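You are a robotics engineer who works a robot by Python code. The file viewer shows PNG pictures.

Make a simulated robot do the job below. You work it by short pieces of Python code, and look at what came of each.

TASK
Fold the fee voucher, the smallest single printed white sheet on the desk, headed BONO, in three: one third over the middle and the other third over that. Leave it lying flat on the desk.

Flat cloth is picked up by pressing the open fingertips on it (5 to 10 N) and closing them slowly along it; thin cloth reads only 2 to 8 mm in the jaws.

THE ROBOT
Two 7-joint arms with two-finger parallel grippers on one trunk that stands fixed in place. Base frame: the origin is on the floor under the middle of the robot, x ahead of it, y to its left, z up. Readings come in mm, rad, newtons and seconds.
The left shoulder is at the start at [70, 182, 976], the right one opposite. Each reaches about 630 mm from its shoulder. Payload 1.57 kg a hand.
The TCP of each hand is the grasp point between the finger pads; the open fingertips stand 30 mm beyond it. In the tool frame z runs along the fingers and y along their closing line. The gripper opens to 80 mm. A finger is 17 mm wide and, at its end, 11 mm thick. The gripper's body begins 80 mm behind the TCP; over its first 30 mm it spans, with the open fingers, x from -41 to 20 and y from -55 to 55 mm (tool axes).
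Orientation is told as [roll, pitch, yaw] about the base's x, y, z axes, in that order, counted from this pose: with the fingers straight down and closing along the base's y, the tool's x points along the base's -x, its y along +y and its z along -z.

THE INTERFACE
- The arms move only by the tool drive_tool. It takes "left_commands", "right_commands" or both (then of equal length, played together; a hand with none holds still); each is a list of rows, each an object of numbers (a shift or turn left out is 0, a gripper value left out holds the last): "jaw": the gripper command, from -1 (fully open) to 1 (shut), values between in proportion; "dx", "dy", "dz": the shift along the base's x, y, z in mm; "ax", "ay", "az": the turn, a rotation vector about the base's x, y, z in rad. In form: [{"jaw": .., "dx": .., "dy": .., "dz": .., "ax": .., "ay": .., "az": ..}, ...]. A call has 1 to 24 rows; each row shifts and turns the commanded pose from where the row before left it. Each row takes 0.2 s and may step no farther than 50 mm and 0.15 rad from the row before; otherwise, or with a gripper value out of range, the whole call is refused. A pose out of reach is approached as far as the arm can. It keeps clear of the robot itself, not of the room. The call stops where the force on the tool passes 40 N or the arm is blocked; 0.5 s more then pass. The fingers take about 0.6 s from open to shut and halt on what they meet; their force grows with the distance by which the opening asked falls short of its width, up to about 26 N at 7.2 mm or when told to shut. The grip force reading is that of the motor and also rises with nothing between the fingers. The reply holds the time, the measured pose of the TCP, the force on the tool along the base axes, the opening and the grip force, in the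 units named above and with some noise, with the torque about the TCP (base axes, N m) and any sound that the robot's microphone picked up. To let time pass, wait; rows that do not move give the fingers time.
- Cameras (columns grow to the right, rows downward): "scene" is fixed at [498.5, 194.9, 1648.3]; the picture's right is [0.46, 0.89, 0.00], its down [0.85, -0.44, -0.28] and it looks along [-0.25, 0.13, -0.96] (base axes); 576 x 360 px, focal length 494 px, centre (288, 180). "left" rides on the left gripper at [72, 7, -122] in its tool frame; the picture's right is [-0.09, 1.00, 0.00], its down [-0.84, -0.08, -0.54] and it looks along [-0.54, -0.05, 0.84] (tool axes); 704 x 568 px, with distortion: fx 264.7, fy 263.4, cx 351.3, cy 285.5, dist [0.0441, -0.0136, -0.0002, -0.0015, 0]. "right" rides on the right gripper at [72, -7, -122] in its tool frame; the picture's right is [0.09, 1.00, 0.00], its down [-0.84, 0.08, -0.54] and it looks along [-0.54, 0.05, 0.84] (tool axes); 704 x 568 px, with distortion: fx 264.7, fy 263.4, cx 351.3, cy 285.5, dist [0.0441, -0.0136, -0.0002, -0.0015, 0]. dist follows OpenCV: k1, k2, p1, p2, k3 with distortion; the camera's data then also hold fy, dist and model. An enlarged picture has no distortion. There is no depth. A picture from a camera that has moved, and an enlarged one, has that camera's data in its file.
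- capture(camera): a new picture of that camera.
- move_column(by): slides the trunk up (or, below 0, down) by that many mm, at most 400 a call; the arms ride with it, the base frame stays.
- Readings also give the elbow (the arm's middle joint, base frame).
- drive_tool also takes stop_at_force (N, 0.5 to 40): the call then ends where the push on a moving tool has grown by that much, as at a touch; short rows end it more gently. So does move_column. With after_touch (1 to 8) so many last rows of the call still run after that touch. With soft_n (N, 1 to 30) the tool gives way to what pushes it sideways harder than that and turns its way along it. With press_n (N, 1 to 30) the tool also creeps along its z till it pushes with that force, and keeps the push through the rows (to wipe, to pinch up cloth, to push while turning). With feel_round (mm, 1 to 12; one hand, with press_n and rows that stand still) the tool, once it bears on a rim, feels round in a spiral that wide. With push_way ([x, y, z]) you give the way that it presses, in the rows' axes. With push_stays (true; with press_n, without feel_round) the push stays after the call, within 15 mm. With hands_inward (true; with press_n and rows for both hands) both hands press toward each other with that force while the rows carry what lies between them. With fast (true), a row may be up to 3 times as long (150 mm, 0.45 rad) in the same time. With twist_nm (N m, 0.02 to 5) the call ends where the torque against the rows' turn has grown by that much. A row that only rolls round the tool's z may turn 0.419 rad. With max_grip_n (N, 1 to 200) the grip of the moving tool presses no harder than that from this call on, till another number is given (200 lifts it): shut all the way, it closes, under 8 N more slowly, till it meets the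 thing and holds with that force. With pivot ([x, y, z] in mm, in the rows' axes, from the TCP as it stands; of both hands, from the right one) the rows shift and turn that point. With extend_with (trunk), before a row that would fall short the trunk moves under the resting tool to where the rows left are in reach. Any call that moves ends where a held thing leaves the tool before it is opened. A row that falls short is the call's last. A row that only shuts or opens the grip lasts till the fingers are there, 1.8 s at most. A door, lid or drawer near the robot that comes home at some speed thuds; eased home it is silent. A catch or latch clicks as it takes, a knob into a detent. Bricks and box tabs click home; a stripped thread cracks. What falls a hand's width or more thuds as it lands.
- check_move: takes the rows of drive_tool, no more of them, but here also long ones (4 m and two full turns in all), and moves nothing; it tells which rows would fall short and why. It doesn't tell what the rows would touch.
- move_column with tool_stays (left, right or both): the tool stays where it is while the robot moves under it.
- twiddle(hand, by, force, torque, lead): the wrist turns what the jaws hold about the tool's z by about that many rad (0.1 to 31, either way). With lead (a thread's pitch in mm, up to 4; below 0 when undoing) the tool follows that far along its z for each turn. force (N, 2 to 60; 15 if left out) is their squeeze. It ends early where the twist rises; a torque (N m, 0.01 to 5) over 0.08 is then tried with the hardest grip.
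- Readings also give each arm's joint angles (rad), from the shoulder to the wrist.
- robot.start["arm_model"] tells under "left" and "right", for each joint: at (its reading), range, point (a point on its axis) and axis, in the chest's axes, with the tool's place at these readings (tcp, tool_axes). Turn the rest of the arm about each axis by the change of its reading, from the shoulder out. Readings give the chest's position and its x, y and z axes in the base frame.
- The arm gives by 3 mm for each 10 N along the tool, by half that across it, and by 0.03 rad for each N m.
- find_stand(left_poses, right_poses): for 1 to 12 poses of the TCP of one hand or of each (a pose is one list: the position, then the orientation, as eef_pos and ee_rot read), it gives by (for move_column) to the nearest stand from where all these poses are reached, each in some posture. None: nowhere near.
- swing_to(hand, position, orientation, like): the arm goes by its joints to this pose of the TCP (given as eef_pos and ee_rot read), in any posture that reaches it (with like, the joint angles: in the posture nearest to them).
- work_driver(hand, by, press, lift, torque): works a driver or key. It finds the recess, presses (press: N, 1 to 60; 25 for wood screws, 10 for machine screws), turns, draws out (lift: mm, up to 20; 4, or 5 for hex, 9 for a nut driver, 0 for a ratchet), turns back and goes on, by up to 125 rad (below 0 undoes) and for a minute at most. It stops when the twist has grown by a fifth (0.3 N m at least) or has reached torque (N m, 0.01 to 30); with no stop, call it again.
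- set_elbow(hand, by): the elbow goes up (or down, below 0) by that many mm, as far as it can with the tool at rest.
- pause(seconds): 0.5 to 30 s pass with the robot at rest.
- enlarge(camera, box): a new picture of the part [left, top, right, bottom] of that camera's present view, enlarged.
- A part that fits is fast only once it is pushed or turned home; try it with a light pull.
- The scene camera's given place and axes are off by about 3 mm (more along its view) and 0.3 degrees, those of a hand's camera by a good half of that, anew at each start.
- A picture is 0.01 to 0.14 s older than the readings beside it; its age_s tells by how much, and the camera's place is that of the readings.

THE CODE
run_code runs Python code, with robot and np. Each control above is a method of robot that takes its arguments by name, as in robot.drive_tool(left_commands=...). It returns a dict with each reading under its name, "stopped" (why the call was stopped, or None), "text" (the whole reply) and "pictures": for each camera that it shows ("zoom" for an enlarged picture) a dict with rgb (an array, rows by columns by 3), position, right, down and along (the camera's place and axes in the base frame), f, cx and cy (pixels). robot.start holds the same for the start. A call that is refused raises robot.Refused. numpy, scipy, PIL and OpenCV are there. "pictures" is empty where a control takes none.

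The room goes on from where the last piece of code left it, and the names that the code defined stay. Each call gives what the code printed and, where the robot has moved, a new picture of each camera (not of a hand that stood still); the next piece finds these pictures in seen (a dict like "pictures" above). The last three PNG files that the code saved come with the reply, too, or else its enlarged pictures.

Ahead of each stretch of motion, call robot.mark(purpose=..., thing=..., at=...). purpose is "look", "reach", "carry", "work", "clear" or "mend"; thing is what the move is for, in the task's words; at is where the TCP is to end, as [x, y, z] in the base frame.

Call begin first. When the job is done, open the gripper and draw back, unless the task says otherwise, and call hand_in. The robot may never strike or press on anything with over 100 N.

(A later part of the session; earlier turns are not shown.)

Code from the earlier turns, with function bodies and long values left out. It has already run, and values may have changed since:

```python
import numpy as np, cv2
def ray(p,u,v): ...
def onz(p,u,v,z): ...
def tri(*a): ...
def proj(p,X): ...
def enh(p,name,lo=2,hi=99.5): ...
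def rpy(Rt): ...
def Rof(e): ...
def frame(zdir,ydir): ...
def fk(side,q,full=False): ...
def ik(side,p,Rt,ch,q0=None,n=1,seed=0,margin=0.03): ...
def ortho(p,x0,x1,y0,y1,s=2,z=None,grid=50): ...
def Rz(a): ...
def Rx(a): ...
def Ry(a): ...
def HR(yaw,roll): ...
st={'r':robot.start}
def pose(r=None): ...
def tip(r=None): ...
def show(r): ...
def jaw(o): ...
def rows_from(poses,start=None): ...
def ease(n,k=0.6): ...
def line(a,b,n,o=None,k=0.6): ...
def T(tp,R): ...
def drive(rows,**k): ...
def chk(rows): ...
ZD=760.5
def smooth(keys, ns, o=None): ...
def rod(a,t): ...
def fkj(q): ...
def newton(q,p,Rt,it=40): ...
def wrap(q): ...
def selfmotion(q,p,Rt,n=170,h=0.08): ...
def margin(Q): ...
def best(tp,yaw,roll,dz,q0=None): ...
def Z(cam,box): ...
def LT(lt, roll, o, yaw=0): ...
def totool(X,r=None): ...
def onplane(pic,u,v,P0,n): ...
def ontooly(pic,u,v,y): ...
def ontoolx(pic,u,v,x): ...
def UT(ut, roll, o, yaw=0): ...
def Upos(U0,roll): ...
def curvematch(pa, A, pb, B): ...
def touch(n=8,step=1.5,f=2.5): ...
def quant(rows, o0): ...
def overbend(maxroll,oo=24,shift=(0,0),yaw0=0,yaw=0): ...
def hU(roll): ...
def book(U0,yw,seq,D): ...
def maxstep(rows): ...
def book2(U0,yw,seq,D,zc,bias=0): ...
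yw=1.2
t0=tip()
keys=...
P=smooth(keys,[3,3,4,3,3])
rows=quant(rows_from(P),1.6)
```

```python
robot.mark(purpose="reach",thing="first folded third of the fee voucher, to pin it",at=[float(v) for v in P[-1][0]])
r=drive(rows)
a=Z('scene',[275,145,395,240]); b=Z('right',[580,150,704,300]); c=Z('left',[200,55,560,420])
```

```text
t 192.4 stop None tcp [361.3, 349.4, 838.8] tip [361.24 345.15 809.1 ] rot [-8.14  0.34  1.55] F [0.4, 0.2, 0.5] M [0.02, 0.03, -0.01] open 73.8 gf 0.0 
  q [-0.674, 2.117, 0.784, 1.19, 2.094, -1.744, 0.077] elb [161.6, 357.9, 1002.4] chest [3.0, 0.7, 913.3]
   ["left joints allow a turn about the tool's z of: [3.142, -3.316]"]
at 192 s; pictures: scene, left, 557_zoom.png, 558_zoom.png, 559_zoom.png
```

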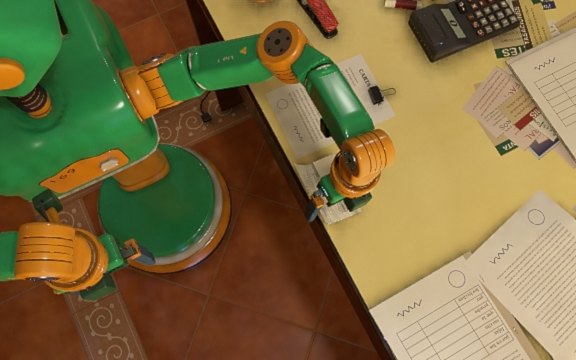

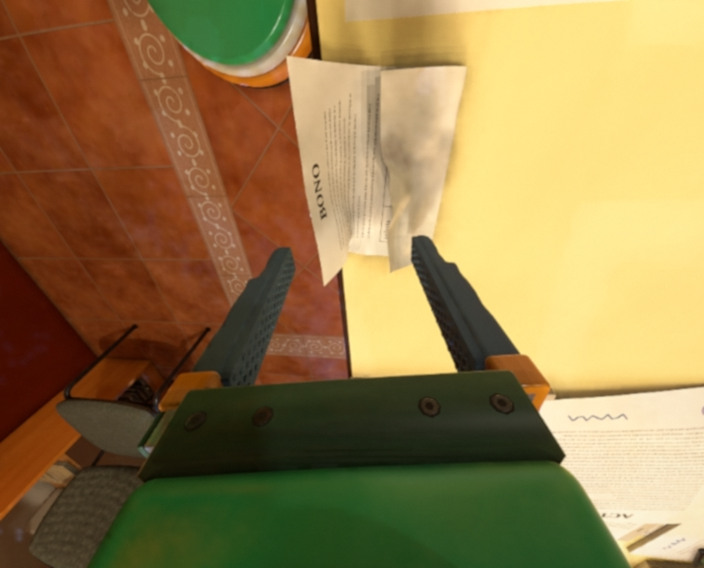

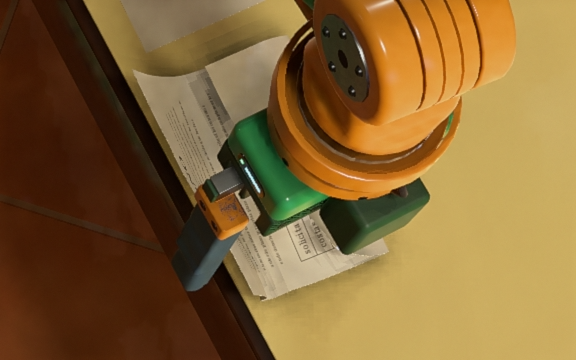

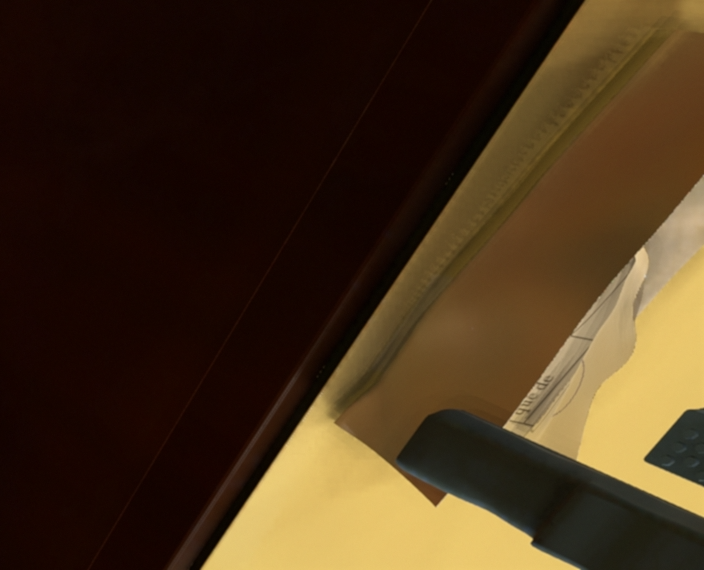

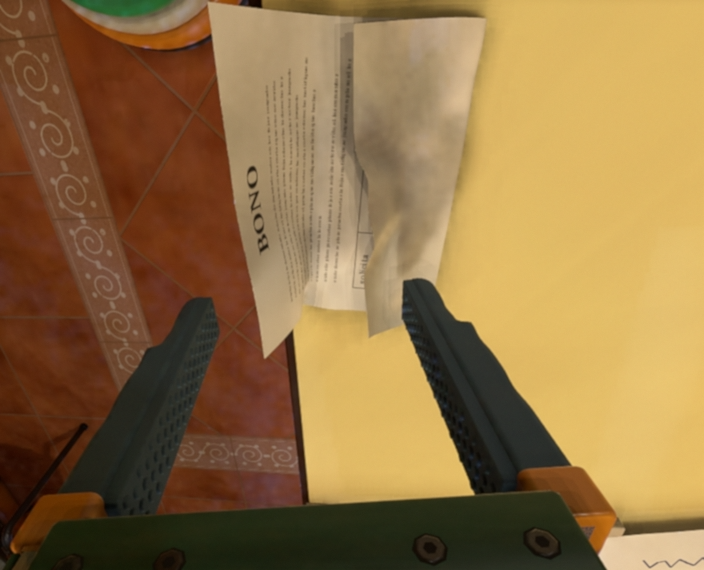

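```python
print('B+ top',tri((c,265,358),(b,438,506)))
print('B- top',tri((c,209,3),(a,134,70)))
print('Bfold+',tri((c,304,305),(b,336,421)),onz(c,304,305,ZD+.5),onz(b,336,421,ZD+.5),onz(a,262,301,ZD+.5))
print('A crease+',onz(a,387,252,ZD+1),'A crease-',onz(c,485,17,ZD+1),onz(a,285,37,ZD+1))
print('A crease mid',onz(c,440,280,ZD+1),onz(c,464,150,ZD+1))
print('A- corner',tri((c,354,21),(a,204,67)))
for z in (785,790,795,800): print(z,onz(c,369,337,z))
print('mid-edge near A',onz(c,363,310,ZD+.5),onz(c,340,17,ZD+.5))
c2=Z('left',[310,200,450,300])
```

```text
B+ top (array([383.37, 325.6 , 813.56]), [np.float64(0.04191918966816006), np.float64(0.041919189668397944)])
B- top (array([267.48, 325.72, 819.09]), [np.float64(0.5458130500150321), np.float64(0.5458130500150065)])
Bfold+ (array([381.25, 335.26, 765.11]), [np.float64(0.7209885574934413), np.float64(0.7209885574933578)]) [384.04 334.48 761.  ] [382.19 339.54 761.  ] [382.12 336.14 761.  ]
A crease+ [388.6  401.39 761.5 ] A crease- [271.59 407.3  761.5 ] [269.37 410.25 761.5 ]
A crease mid [370.37 401.97 761.5 ] [313.93 405.71 761.5 ]
A- corner (array([271.19, 362.28, 784.36]), [np.float64(0.1494612584581291), np.float64(0.14946125845816888)])
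785 [389.   368.78 785.  ]
790 [386.11 368.83 790.  ]
795 [383.21 368.89 795.  ]
800 [380.31 368.94 800.  ]
mid-edge near A [386.83 365.24 761.  ] [267.41 356.15 761.  ]
at 192 s; pictures: 561_zoom.png
```

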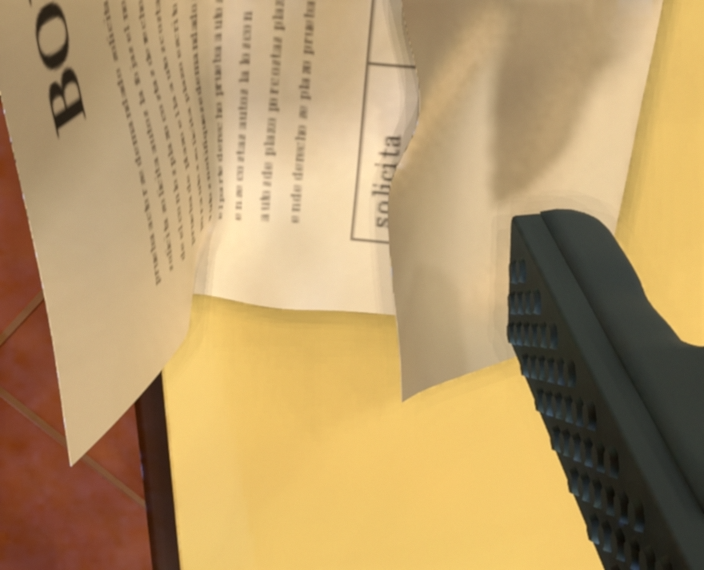

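```python
yw=-1.5
t0=tip()
keys=[(t0,1.5,-8.1,73.8),
      (UT((361,390.5,788),-12,78,0),0,-12,78),
      (UT((361,391.0,776),-15,78,yw),yw,-15,78),
      (UT((361,387.5,769),-15,78,yw),yw,-15,78)]
P1=smooth(keys,[3,2,2])
U0=(361,386.0)
seq=[(-22,24),(-15,25),(-8,26),(-2,26.5),(3,26.5),(8,25),(12,22),(15,18),(16.5,14)]
P2=book2(U0,yw,seq,47,761,0)
for p in P2: print(np.round(p[0],1),round(p[2],1),np.round(np.degrees(np.arcsin(p[1][2,1])),1))
rows=rows_from(P1+P2)
print(maxstep(rows)); c_=chk(rows)
```

```text
[360.3 360.2 803.3] 72.1 -16.8
[360.4 364.8 803.7] 65.6 -19.0
[360.6 369.6 803.9] 59.2 -21.7
[360.7 373.8 803.9] 53.7 -24.1
[360.8 377.2 803.7] 49.0 -26.1
[360.8 380.1 802.8] 43.8 -27.0
[360.9 381.6 801.4] 38.9 -26.0
[360.9 381.7 799.8] 34.8 -23.0
[360.9 380.4 798.2] 32.2 -18.8
(np.float64(0.07338525607136098), np.float64(6.746389097032801))
every row is in reach
at 192 s; pictures: scene
```

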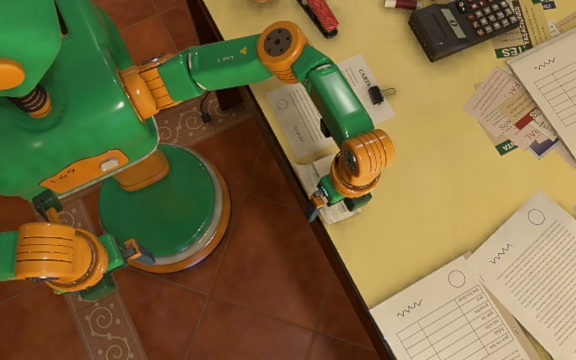

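```python
robot.mark(purpose="reach",thing="first folded third of the fee voucher, to pin it",at=[360,355,800])
r=drive(quant(rows_from(P1),73.8))
r=drive([dict(dy=-0.5,dz=-1.5)]*3+[dict(dz=-1.5)]*4,stop_at_force=3)
p,R=pose();print('U',tip()+R[:,1]*r['left_opening']/2)
a=Z('scene',[275,145,395,240]); b=Z('right',[580,150,704,300]); c=Z('left',[220,55,540,380])
```

```text
t 194.3 stop None tcp [360.1, 357.7, 805.7] tip [359.85 350.11 776.68] rot [-14.67   0.06  -1.66] F [-0.2, -0.4, 0.6] M [0.01, -0.02, 0.0] open 78.0 gf 0.0 
  q [-0.782, 2.053, 0.787, 1.115, 2.15, -1.695, -0.096] elb [161.2, 367.9, 986.2] chest [3.1, 0.6, 913.3]
   ["left joints allow a turn about the tool's z of: [2.967, -3.316]"]
t 195.8 stop stopped in row 5 (left hand): the force on the tool changed by as much as was asked; the commanded pose now lies on the row's line, as far along as the tool got tcp [358.8, 356.9, 802.8] tip [358.6  349.42 773.75] rot [-14.44   0.    -1.55] F [-1.0, 0.1, 1.8] M [0.05, -0.03, 0.04] open 77.9 gf 0.0 
  q [-0.785, 2.046, 0.784, 1.134, 2.147, -1.679, -0.087] elb [161.5, 369.1, 983.6] chest [2.7, 0.5, 913.3]
   ["left joints allow a turn about the tool's z of: [2.967, -3.316]", "stopped in row 5 (left hand): the force on the tool changed by as much as was asked; the commanded pose now lies on the row's line, as far along as the tool got"]
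U [359.62 387.13 764.04]
at 196 s; pictures: scene, left, 566_zoom.png, 567_zoom.png, 568_zoom.png
```

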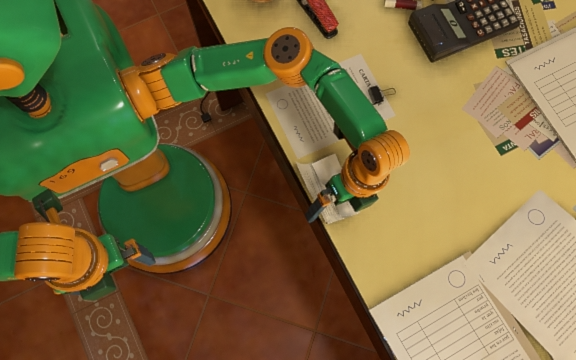

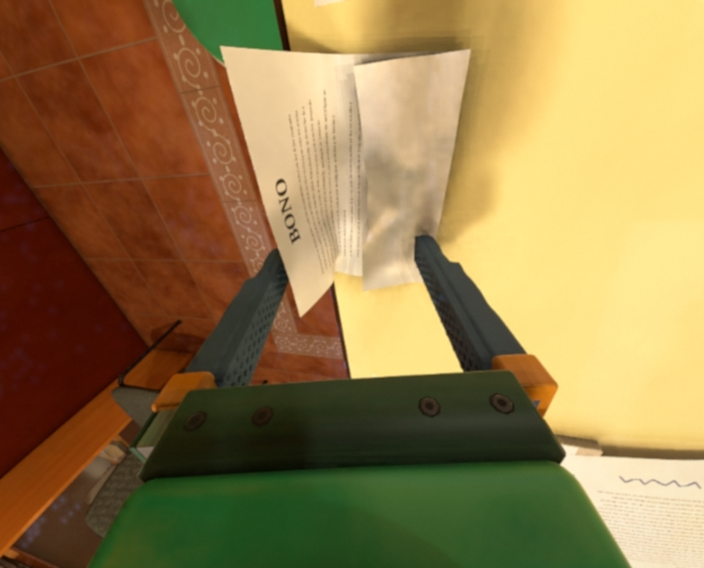

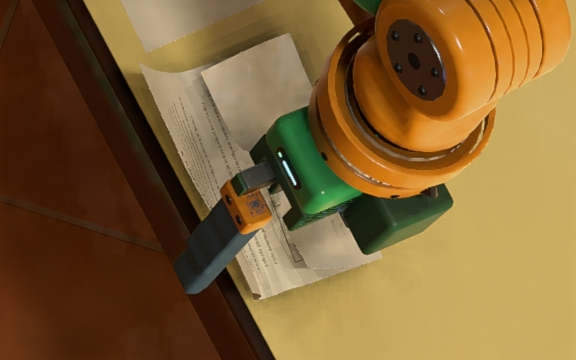

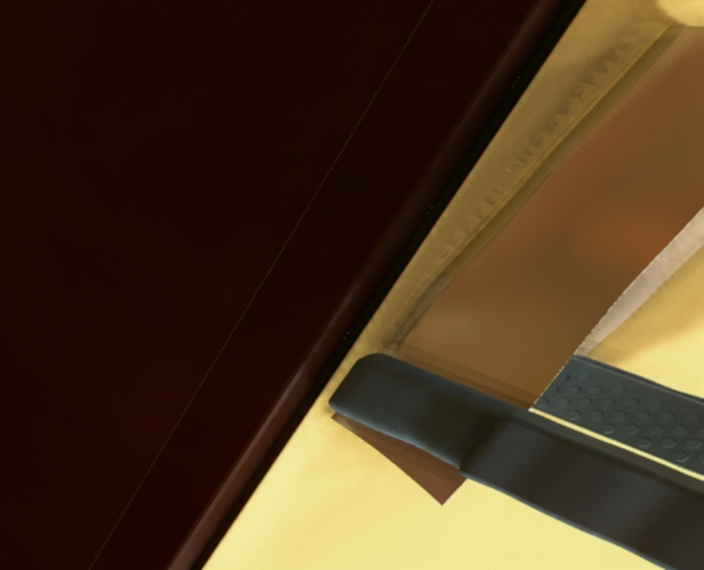

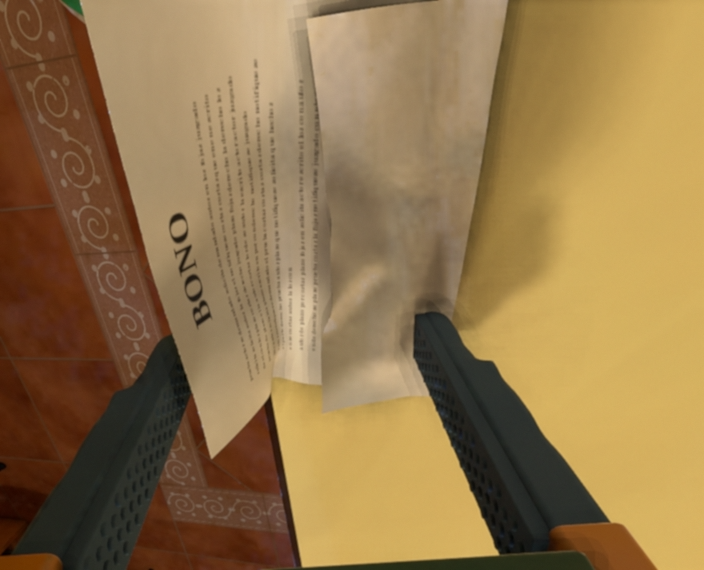

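```python
print('A+ corner',tri((c,323,413),(a,308,267)))
print('A- corner',tri((c,307,17),(a,202,69)))
print('B+ top',tri((c,213,459),(b,443,505)))
print('Bfold+',onz(c,273,378,ZD+.5),onz(b,331,417,ZD+.5),onz(a,256,299,ZD+.5),tri((c,273,378),(b,331,417)))
print('A crease+',onz(a,381,257,ZD+1),'A crease-',onz(a,290,33,ZD+1))
for z in (770,775,780,785): print(z,onz(c,323,413,z),onz(c,326,330,z),onz(c,330,250,z),onz(c,322,130,z))
a2=Z('scene',[315,190,365,230])
c2=Z('left',[300,170,440,310])
```

```text
A+ corner (array([381.35, 358.07, 788.61]), [np.float64(0.4607254559425975), np.float64(0.46072545594250597)])
A- corner (array([271.89, 361.95, 780.8 ]), [np.float64(1.3659627925141298), np.float64(1.365962792514074)])
B+ top (array([382.97, 326.41, 813.95]), [np.float64(0.5105717001057333), np.float64(0.510571700105718)])
Bfold+ [383.95 330.12 761.  ] [380.7  336.71 761.  ] [379.94 334.03 761.  ] (array([379.93, 332.14, 765.67]), [np.float64(1.0719205379548293), np.float64(1.0719205379549395)])
A crease+ [389.43 397.59 761.5 ] A crease- [268.65 413.5  761.5 ]
770 [394.09 352.35 770.  ] [358.3  356.87 770.  ] [330.49 360.75 770.  ] [297.07 361.37 770.  ]
775 [390.6  353.79 775.  ] [356.   358.16 775.  ] [329.13 361.9  775.  ] [296.83 362.5  775.  ]
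780 [387.11 355.22 780.  ] [353.71 359.44 780.  ] [327.77 363.05 780.  ] [296.59 363.63 780.  ]
785 [383.61 356.65 785.  ] [351.42 360.72 785.  ] [326.4  364.21 785.  ] [296.35 364.76 785.  ]
at 196 s; pictures: 570_zoom.png, 571_zoom.png
```

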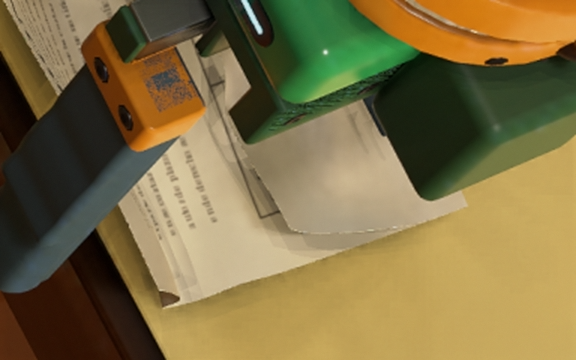

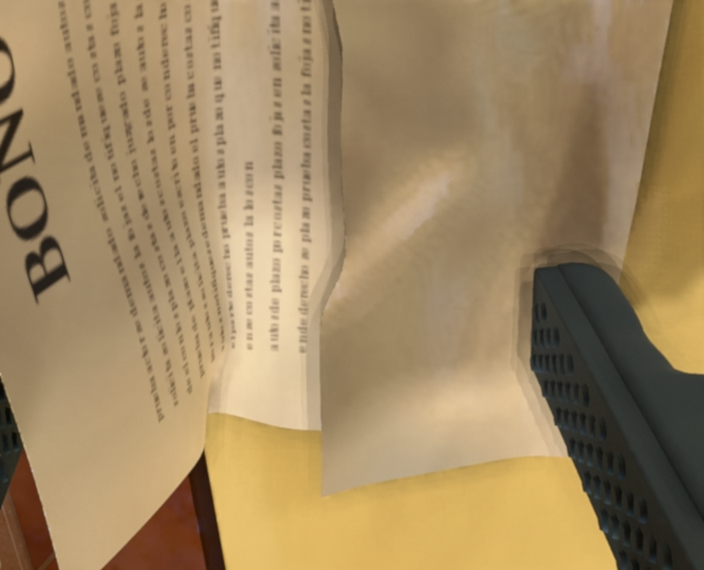

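```python
def reach(P):
    r=robot.check_move(left_commands=rows_from(P)); return 'every row is in reach' in r['text']
import time
t=time.time()
for (ux,uy) in [(360,370),(350,390),(360,410),(360,440)]:
    for yw in (0,15,30,45,60):
        best=0
        for rl in (-25,-30,-35,-40,-45,-50,-55):
            P=[T(UT((ux,uy,761+hU(rl)),rl,30,yw),HR(yw,rl))]
            if reach(P): best=rl
            else: break
        print((ux,uy),yw,best,end=' | ')
    print()
print(time.time()-t)
```

```text
(360, 370) 0 -30 | (360, 370) 15 -45 | (360, 370) 30 -55 | (360, 370) 45 -55 | (360, 370) 60 -55 | 
(350, 390) 0 -25 | (350, 390) 15 -40 | (350, 390) 30 -55 | (350, 390) 45 -55 | (350, 390) 60 -55 | 
(360, 410) 0 0 | (360, 410) 15 -25 | (360, 410) 30 -45 | (360, 410) 45 -55 | (360, 410) 60 -55 | 
(360, 440) 0 0 | (360, 440) 15 0 | (360, 440) 30 -25 | (360, 440) 45 -55 | (360, 440) 60 -55 | 
31.856518983840942
at 196 s; pictures: scene
```

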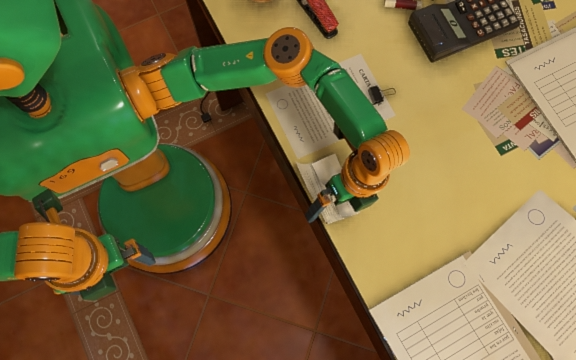

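```python
yw=-4
t0=tip()
keys=[(t0,-1.55,-14.4,77.9),
      (UT((360,390,775),-15,78,-2),-2,-15,78),
      (UT((361,388,788),-16,78,-3),-3,-16,78),
      (UT((361.5,380,793),-17,74,yw),yw,-17,74),
      (UT((361.5,374.5,785),-18,70,yw),yw,-18,70),
      (UT((361,369.5,776),-19,66,yw),yw,-19,66),
      (UT((361,366.5,769.5),-20,66,yw),yw,-20,66)]
P1=smooth(keys,[2,2,2,2,2,2])
rows=quant(rows_from(P1),77.9)
print(maxstep(rows)); 
if reach(P1):
    robot.mark(purpose="reach",thing="first folded third of the fee voucher, to pin it nearer its edge",at=[float(v) for v in P1[-1][0]])
    r=drive(rows)
    r=drive([dict(dy=-0.3,dz=-1.5)]*6,stop_at_force=3)
    p,R=pose();print('U',tip()+R[:,1]*r['left_opening']/2)
    a=Z('scene',[275,145,395,240]); b=Z('right',[580,150,704,300]); c=Z('left',[220,30,560,380])
```

```text
(np.float64(0.013969423016253356), np.float64(7.400319123840284))
t 198.6 stop None tcp [360.3, 344.8, 809.0] tip [359.64 334.28 780.91] rot [-20.57  -0.17  -4.07] F [0.6, -0.1, -0.7] M [0.0, -0.01, 0.01] open 66.0 gf 0.1 
  q [-0.836, 2.068, 0.813, 1.042, 2.248, -1.726, -0.175] elb [168.5, 365.8, 983.3] chest [3.1, 0.6, 913.3]
   ["left joints allow a turn about the tool's z of: [2.793, -3.491]"]
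t 200.1 stop stopped in row 5 (left hand): the force on the tool changed by as much as was asked; the commanded pose now lies on the row's line, as far along as the tool got tcp [360.4, 343.3, 804.9] tip [359.76 332.89 776.77] rot [-20.34  -0.23  -4.13] F [0.3, 0.1, 2.3] M [0.11, 0.02, 0.0] open 65.9 gf 0.1 
  q [-0.84, 2.059, 0.81, 1.061, 2.244, -1.71, -0.169] elb [166.5, 366.6, 979.8] chest [2.8, 0.4, 913.3]
   ["left joints allow a turn about the tool's z of: [2.793, -3.491]", "stopped in row 5 (left hand): the force on the tool changed by as much as was asked; the commanded pose now lies on the row's line, as far along as the tool got"]
U [362.03 363.7  765.32]
at 200 s; pictures: scene, left, 675_zoom.png, 676_zoom.png, 677_zoom.png
```

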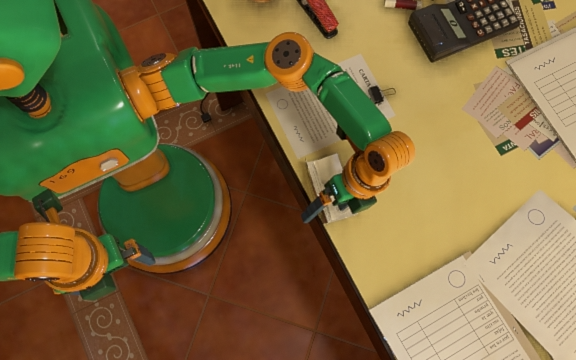

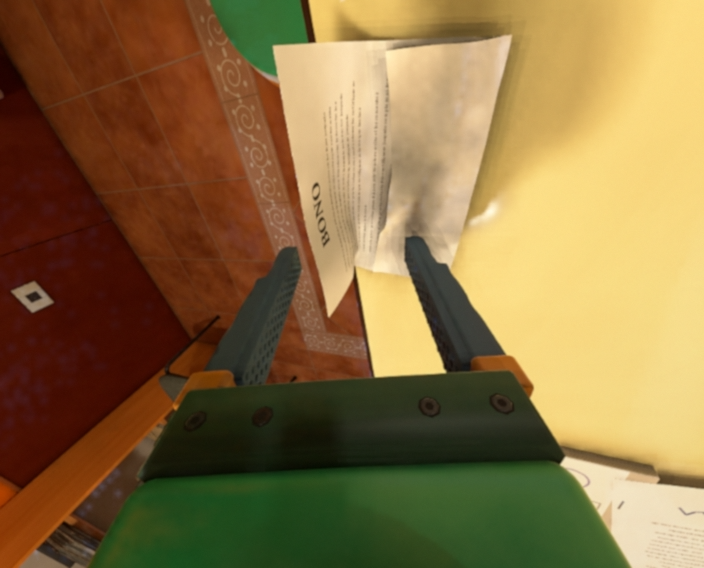

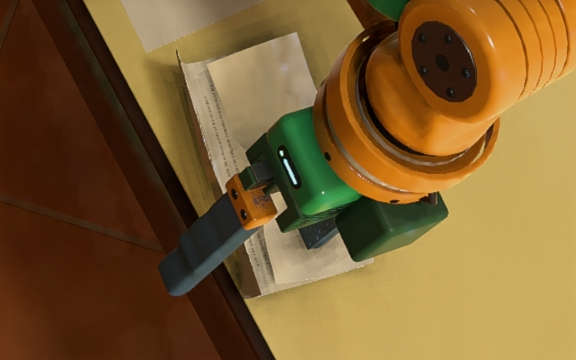

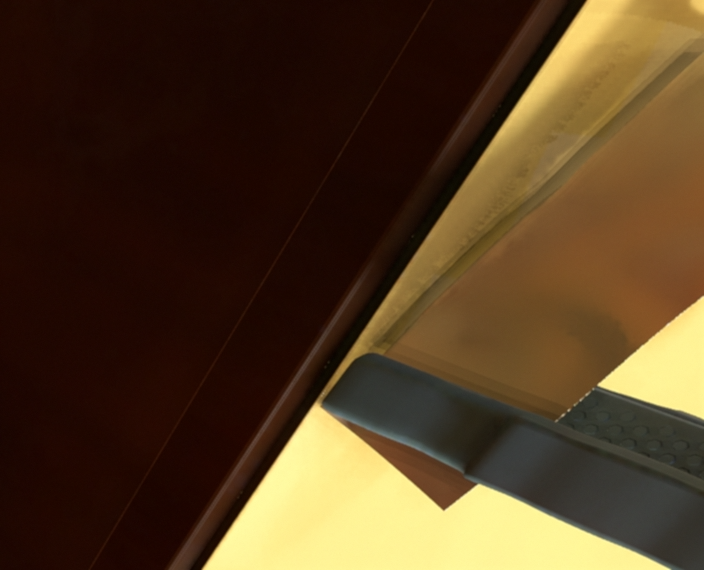

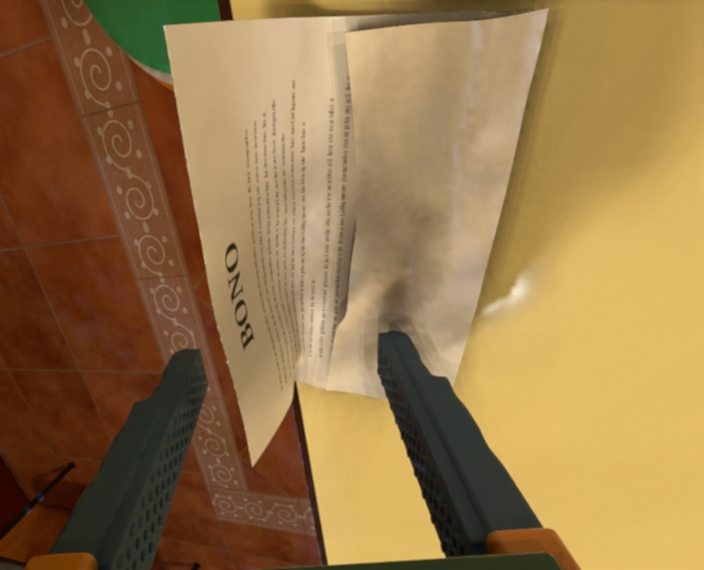

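```python
print('A+ corner',tri((c,327,390),(a,277,283)))
print('A- corner',tri((c,347,31),(a,208,64)))
print('B+ top',tri((c,253,467),(b,444,510)))
print('B- top',tri((c,165,26),(a,178,50)))
print('Bfold+',onz(c,297,381,ZD+1),onz(a,246,297,ZD+1),onz(b,322,406,ZD+1))
print('A crease+',onz(a,374,262,ZD+1),onz(c,455,384,ZD+1),'A crease-',onz(a,297,32,ZD+1),onz(c,547,9,ZD+1),tri((a,297,32),(c,547,9)))
print('B fold along',[np.round(onz(b,u,v,ZD+2),1) for u,v in [(390,350),(470,262),(560,180),(640,108),(698,52)]])
```

```text
A+ corner (array([378.35, 344.23, 770.27]), [np.float64(1.1184857980511471), np.float64(1.1184857980511909)])
A- corner (array([270.61, 364.97, 783.14]), [np.float64(0.3519640473401381), np.float64(0.3519640473401035)])
B+ top (array([384.43, 328.09, 813.45]), [np.float64(0.19115289483395137), np.float64(0.1911528948339022)])
B- top (array([271.36, 345.89, 832.35]), [np.float64(0.017687946186654757), np.float64(0.017687946186694406)])
Bfold+ [378.81 326.97 761.5 ] [376.96 330.14 761.5 ] [376.99 330.69 761.5 ]
A crease+ [390.04 393.36 761.5 ] [378.07 391.52 761.5 ] A crease- [269.78 416.88 761.5 ] [273.9  409.03 761.5 ] (array([278.87, 406.79, 798.53]), [np.float64(0.9957909004925586), np.float64(0.9957909004924981)])
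B fold along [array([356.1, 338.9, 762.5]), array([327.2, 344.4, 762.5]), array([302.2, 353.4, 762.5]), array([281.9, 361. , 762.5]), array([267.2, 365.4, 762.5])]
at 200 s; pictures: none, as the robot has not moved
```

```python
def CT(C,roll,o,yaw):
    # centre tip from the inner finger's outer corner C
    n=HR(yaw,roll)[:,1]; return np.array(C,float)-n*(11+o/2)
p,R=pose(); o=st['r']['left_opening']
C0=tip()+R[:,1]*(o/2+11); print('corner',C0)
from scipy.interpolate import PchipInterpolator as PC
zc=C0[2]-1.0
ts=ease(14)
P=[]
for t in ts:
    yw=-4.1+44.1*t; rl=-20.3-9.7*t
    C=np.array([C0[0]+(357-C0[0])*t, C0[1]+(422-C0[1])*(0.6*t+0.4*t*t), C0[2]-1.0*min(1,t*6)])
    P.append(T(CT(C,rl,66,yw),HR(yw,rl))+(None,))
Pc=[T(CT((357,422,zc),rl,oo,40),HR(40,rl))+(oo,) for rl,oo in [(-36,56),(-42,46),(-46,36),(-48,27),(-48,14)]]
rows=rows_from(P); print(maxstep(rows),reach(P+Pc))
```

```text
corner [362.79 373.99 761.49]
(np.float64(0.07512595211622371), np.float64(6.397767117633809)) True
at 200 s; pictures: scene
```

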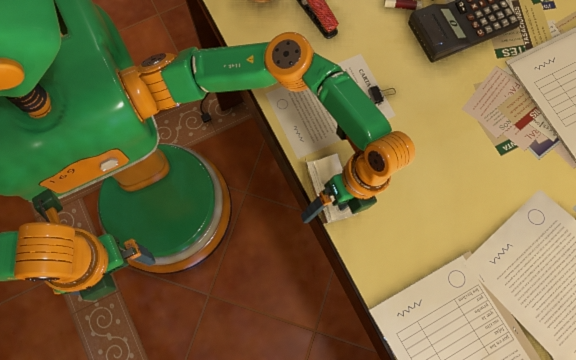

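```python
robot.mark(purpose="carry",thing="fee voucher, slid away from the desk's edge and turned",at=[float(v) for v in P[-1][0]])
r=drive(rows,press_n=6,push_way=[0,0,-1])
p,R=pose(); o=r['left_opening']; print('corner',tip()+R[:,1]*(o/2+11),'U',tip()+R[:,1]*o/2)
a=Z('scene',[280,135,400,230]); b=Z('right',[580,120,704,270]); c=Z('left',[220,30,560,380])
```

```text
t 203.3 stop None tcp [371.4, 403.4, 809.4] tip [380.85 391.84 783.38] rot [-29.85   0.34  39.88] F [0.6, -2.1, 7.0] M [0.05, 0.08, 0.04] open 65.0 gf 0.1 
  q [-0.682, 1.829, 0.75, 1.011, 2.21, -1.548, 0.349] elb [127.4, 388.6, 955.5] chest [1.0, 1.7, 914.9]
   ["left joints allow a turn about the tool's z of: [3.316, -2.793]"]
corner [356.56 420.71 761.73] U [362.71 413.41 767.2 ]
at 203 s; pictures: scene, left, 682_zoom.png, 683_zoom.png, 684_zoom.png
```

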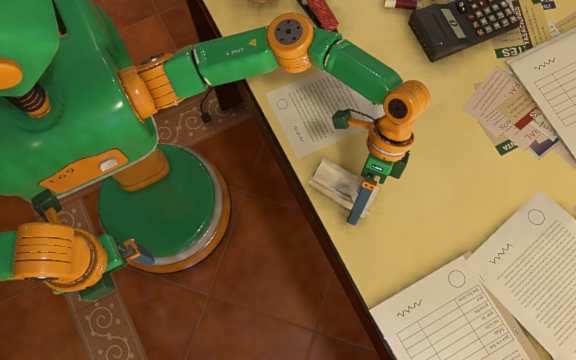

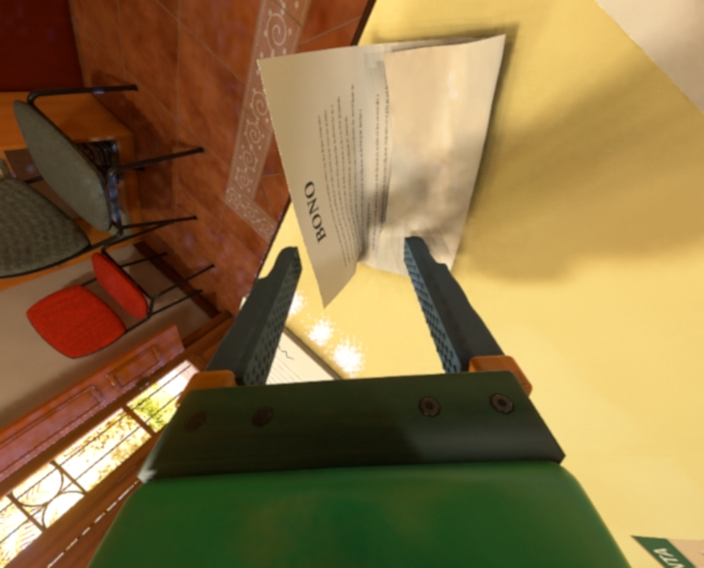

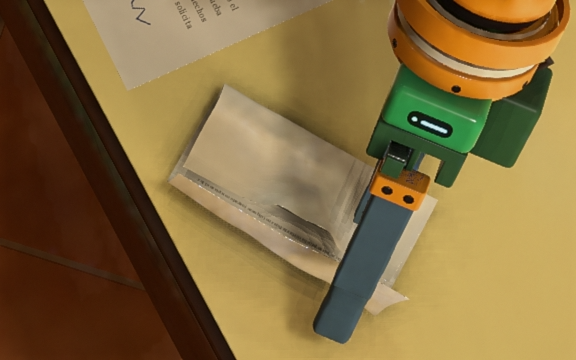

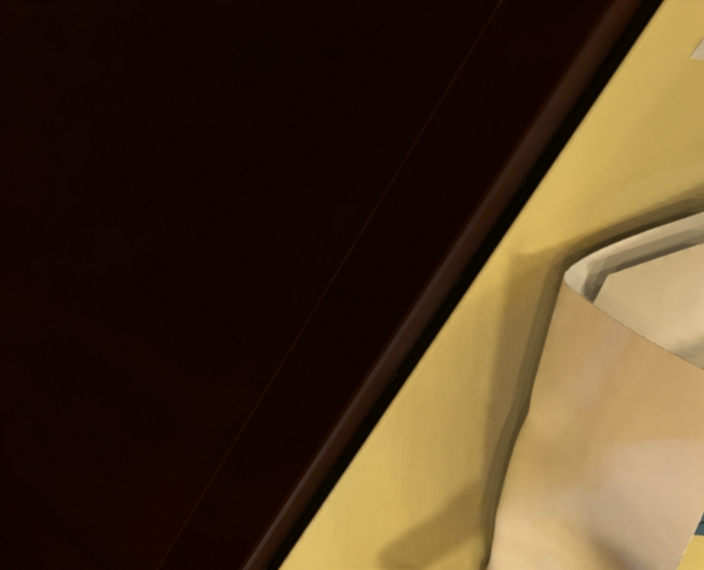

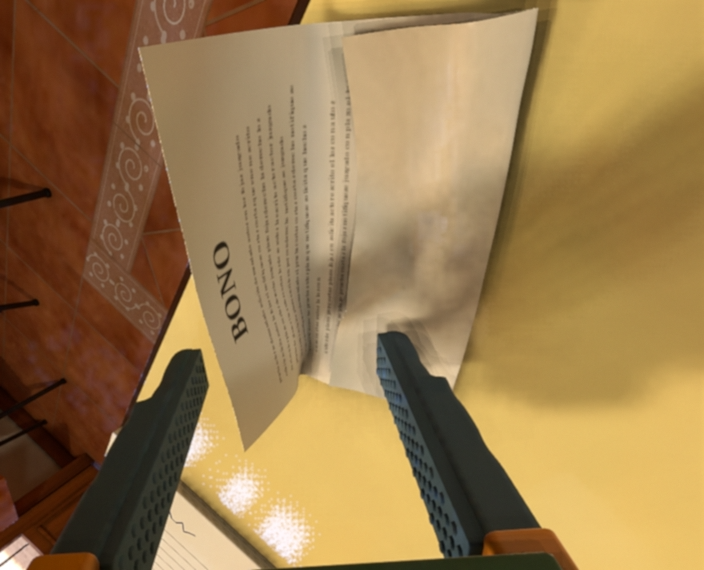

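```python
Cc=tip()+pose()[1][:,1]*(st['r']['left_opening']/2+11)
def rel(p,yw=40,O=None):
    O=Cc if O is None else O
    p=p[0] if isinstance(p,tuple) else p
    e=np.array([np.cos(np.radians(yw)),np.sin(np.radians(yw)),0]);n=np.array([-e[1],e[0],0])
    return np.round([(p-O)@e,(p-O)@n,p[2]-ZD],1)
for nm,v in [('B+top',tri((c,245,451),(a,408,298))),('Bfold+',tri((c,301,375),(a,376,314))),('Bfold+ z',onz(c,301,375,ZD+1)),('B-top',tri((c,139,48),(a,183,170))),
             ('Acr-',tri((c,537,9),(a,225,85))),('A-corner',tri((c,344,37),(b,608,276))),('Bfold-',tri((b,564,274),(a,168,180))),('Acr+',onz(a,438,199,ZD+1))]:
    print(nm,v,rel(v))
```

```text
B+top (array([406.7 , 403.97, 810.68]), [np.float64(0.12065449662344688), np.float64(0.12065449662349628)]) [ 27.6 -45.   50.2]
Bfold+ (array([400.85, 398.04, 763.61]), [np.float64(0.42938155052242477), np.float64(0.429381550522466)]) [ 19.4 -45.8   3.1]
Bfold+ z [402.46 397.5  761.5 ] [ 20.2 -47.3   1. ]
B-top (array([311.45, 337.62, 831.84]), [np.float64(0.4661955809874466), np.float64(0.46619558098738273)]) [-88.  -34.7  71.3]
Acr- (array([270.46, 385.38, 780.89]), [np.float64(0.5494647456934024), np.float64(0.5494647456933952)]) [-88.7  28.3  20.4]
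A-corner (array([295.97, 348.85, 774.73]), [np.float64(2.1049781315741103), np.float64(2.104978131574098)]) [-92.6 -16.1  14.2]
Bfold- (array([296.24, 340.03, 770.64]), [np.float64(1.4224054665122607), np.float64(1.4224054665123065)]) [-98.1 -23.   10.1]
Acr+ [364.49 454.5  761.5 ] [27.8 20.8  1. ]
at 203 s; pictures: none, as the robot has not moved
```

```python
seq=[(-32,61),(-35,56),(-38,51),(-41,45.5),(-43.5,40),(-45.5,35),(-47,30),(-48,25.5),(-48,21.5)]
P=[T(CT((Cc[0],Cc[1],Cc[2]-0.8*min(1,(i+1)/3)),rl,oo,40),HR(40,rl))+(oo,) for i,(rl,oo) in enumerate(seq)]
rows=quant(rows_from(P),65); print(maxstep(rows))
robot.mark(purpose="work",thing="second third of the fee voucher, folded over the first",at=[float(v) for v in P[-1][0]])
r=drive(rows,press_n=6,push_way=[0,0,-1])
p,R=pose(); o=r['left_opening']; print('corner',rel(tip()+R[:,1]*(o/2+11)),'L',rel(tip()-R[:,1]*o/2))
a=Z('scene',[295,140,400,225]); b=Z('right',[634,160,704,240]); c=Z('left',[220,30,560,380])
```

```text
(np.float64(0.05235987755983007), np.float64(4.694811388146559))
t 205.7 stop None tcp [351.7, 428.3, 796.6] tip [366.21 411.26 776.62] rot [-48.24  -0.23  40.22] F [0.4, -1.3, 3.9] M [-0.1, -0.02, 0.02] open 19.9 gf 0.1 
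  q [-0.808, 1.691, 0.761, 0.771, 2.508, -1.59, 0.007] elb [112.3, 396.3, 931.3] chest [2.0, 1.1, 914.8]
   ["left joints allow a turn about the tool's z of: [2.967, -3.142]"]
corner [1.3 0.5 0.5] L [  1.3 -20.1  23.5]
at 206 s; pictures: scene, left, 687_zoom.png, 688_zoom.png, 689_zoom.png
```

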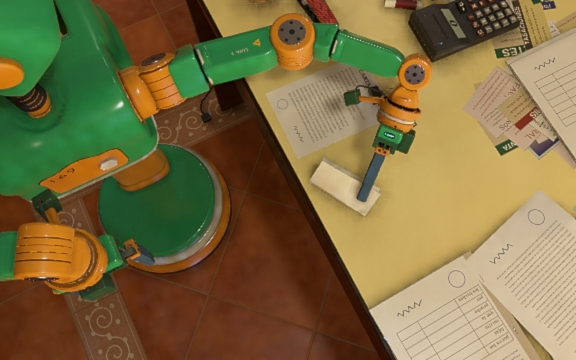

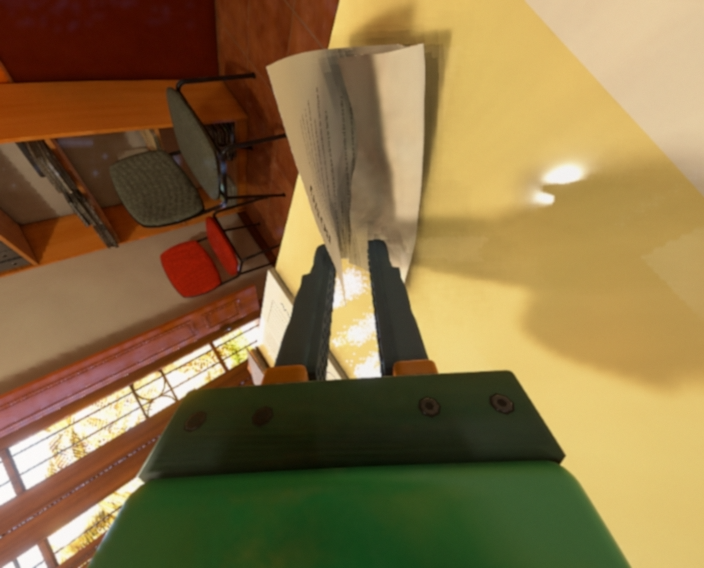

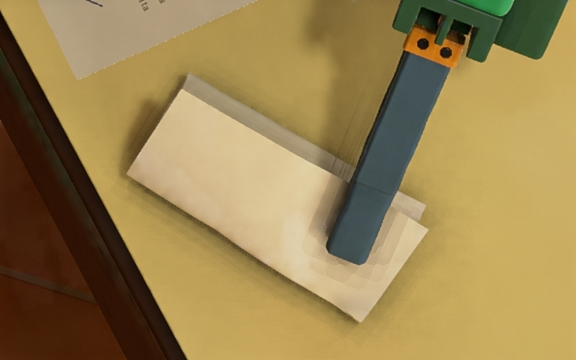

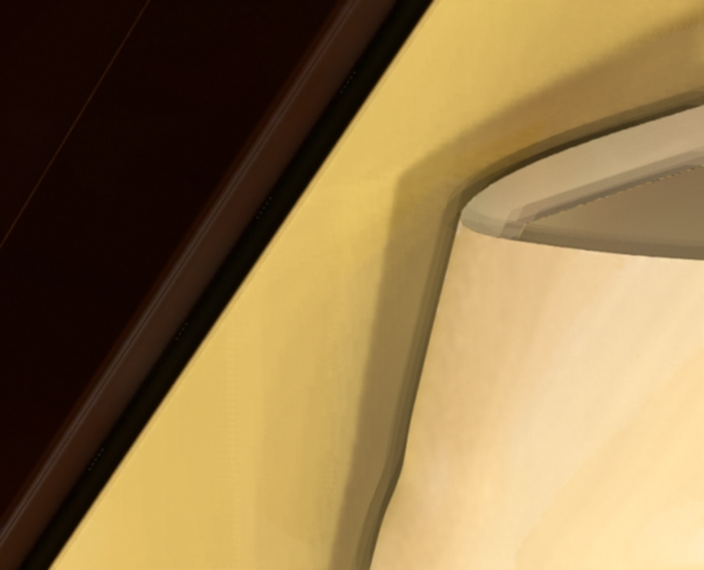

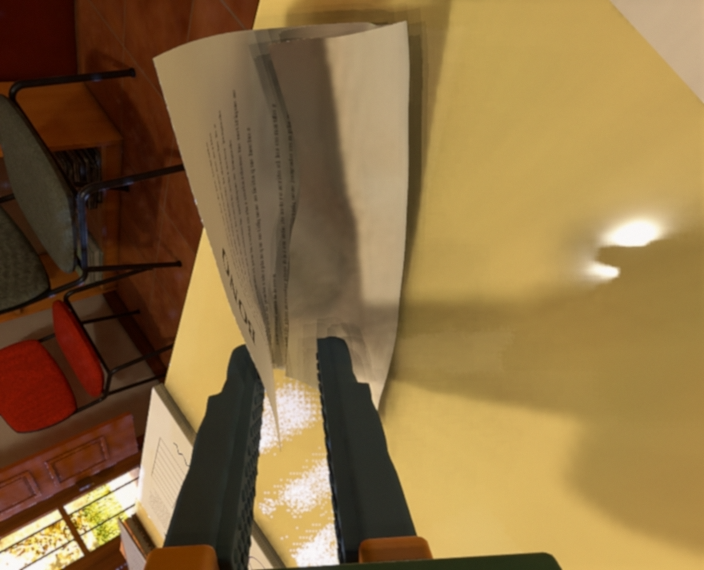

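```python
for nm,v in [('B+top',tri((c,280,450),(a,428,229))),('Bfold+ z',onz(a,360,322,ZD+3)),('B-top',tri((c,154,58),(a,183,89))),
             ('Acr-',tri((c,406,22),(a,188,73))),('Bfold-',tri((b,461,220),(a,127,174))),('Acr+',onz(a,425,205,ZD+1)),('A-corner',tri((c,262,42),(b,517,232)))]:
    print(nm,v,rel(v))
c2=Z('left',[310,220,390,320]); c3=Z('left',[280,30,440,120])
```

```text
B+top (array([381.22, 438.6 , 796.84]), [np.float64(0.8222691935086849), np.float64(0.8222691935086623)]) [30.4 -2.1 36.3]
Bfold+ z [399.03 402.24 763.5 ] [ 20.7 -41.4   3. ]
B-top (array([286.95, 372.2 , 821.42]), [np.float64(0.7449644719072906), np.float64(0.744964471907418)]) [-84.5   7.6  60.9]
Acr- (array([269.59, 388.04, 775.34]), [np.float64(1.2309268447587172), np.float64(1.2309268447587227)]) [-87.6  30.9  14.8]
Bfold- (array([294.94, 343.18, 769.85]), [np.float64(1.0605406423578514), np.float64(1.0605406423578974)]) [-97.  -19.8   9.3]
Acr+ [366.19 454.07 761.5 ] [28.8 19.4  1. ]
A-corner (array([296.11, 349.44, 774.  ]), [np.float64(1.8704153534441426), np.float64(1.8704153534441395)]) [-92.1 -15.7  13.5]
at 206 s; pictures: 691_zoom.png, 692_zoom.png
```

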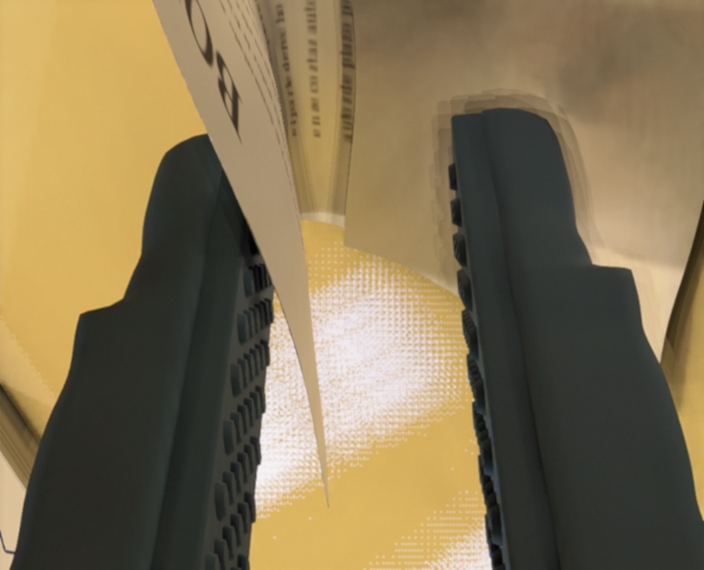

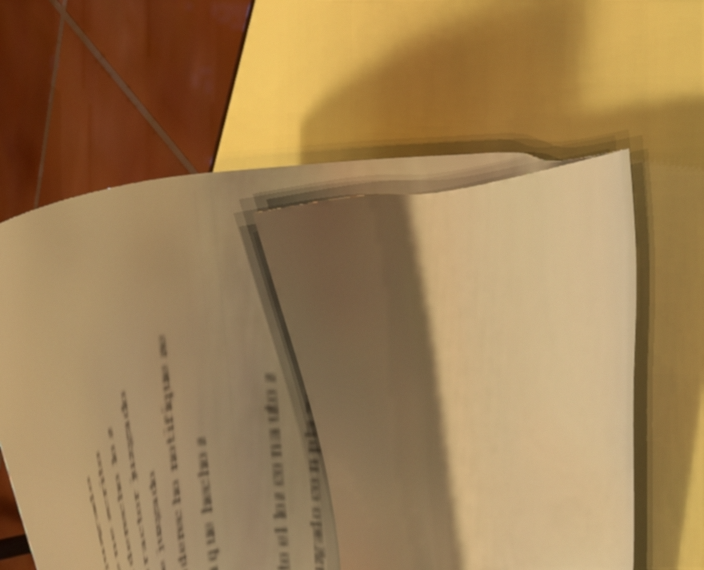

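```python
def LP(eta,h,rl,oo,xi=1.0,yw=40,O=None):
    O=Cc if O is None else O
    e=np.array([np.cos(np.radians(yw)),np.sin(np.radians(yw)),0]);n=np.array([-e[1],e[0],0])
    lt=np.array([O[0],O[1],ZD])+e*xi+n*eta+np.array([0,0,h])
    return T(LT(lt,rl,oo,yw),HR(yw,rl))+(oo,)
C1=tip()+pose()[1][:,1]*(st['r']['left_opening']/2+11)
seq=[(-45.5,19.9),(-42.5,16.5),(-39.5,16.5),(-36.5,13),(-33.5,13)]
P=[T(CT((C1[0],C1[1],C1[2]-0.5*min(1,(i+1)/3)),rl,oo,40),HR(40,rl))+(oo,) for i,(rl,oo) in enumerate(seq)]
rows=quant(rows_from(P),21.5); print(maxstep(rows),[rw.get('jaw') for rw in rows])
robot.mark(purpose="work",thing="second third of the fee voucher, folded over the first",at=[float(v) for v in P[-1][0]])
r=drive(rows,press_n=5,push_way=[0,0,-1])
p,R=pose(); o=r['left_opening']; print('corner',rel(tip()+R[:,1]*(o/2+11)),'L',rel(tip()-R[:,1]*o/2))
a=Z('scene',[295,140,400,225]); b=Z('right',[634,160,704,240]); c=Z('left',[220,30,560,380])
```

```text
(np.float64(0.05235987755982997), np.float64(1.8494226290575082)) [None, 0.5875, None, 0.675, None]
t 207.1 stop None tcp [356.6, 423.8, 796.1] tip [367.14 411.05 771.07] rot [-33.46   0.34  40.11] F [-0.4, 0.0, 5.4] M [0.0, -0.03, -0.04] open 12.2 gf 0.1 
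  q [-0.682, 1.758, 0.733, 0.937, 2.234, -1.567, 0.225] elb [117.3, 392.8, 945.3] chest [1.9, 0.8, 914.8]
   ["left joints allow a turn about the tool's z of: [3.142, -2.793]"]
corner [1.8 0.1 1.1] L [  1.9 -19.3  13.9]
at 207 s; pictures: scene, left, 694_zoom.png, 695_zoom.png, 696_zoom.png
```

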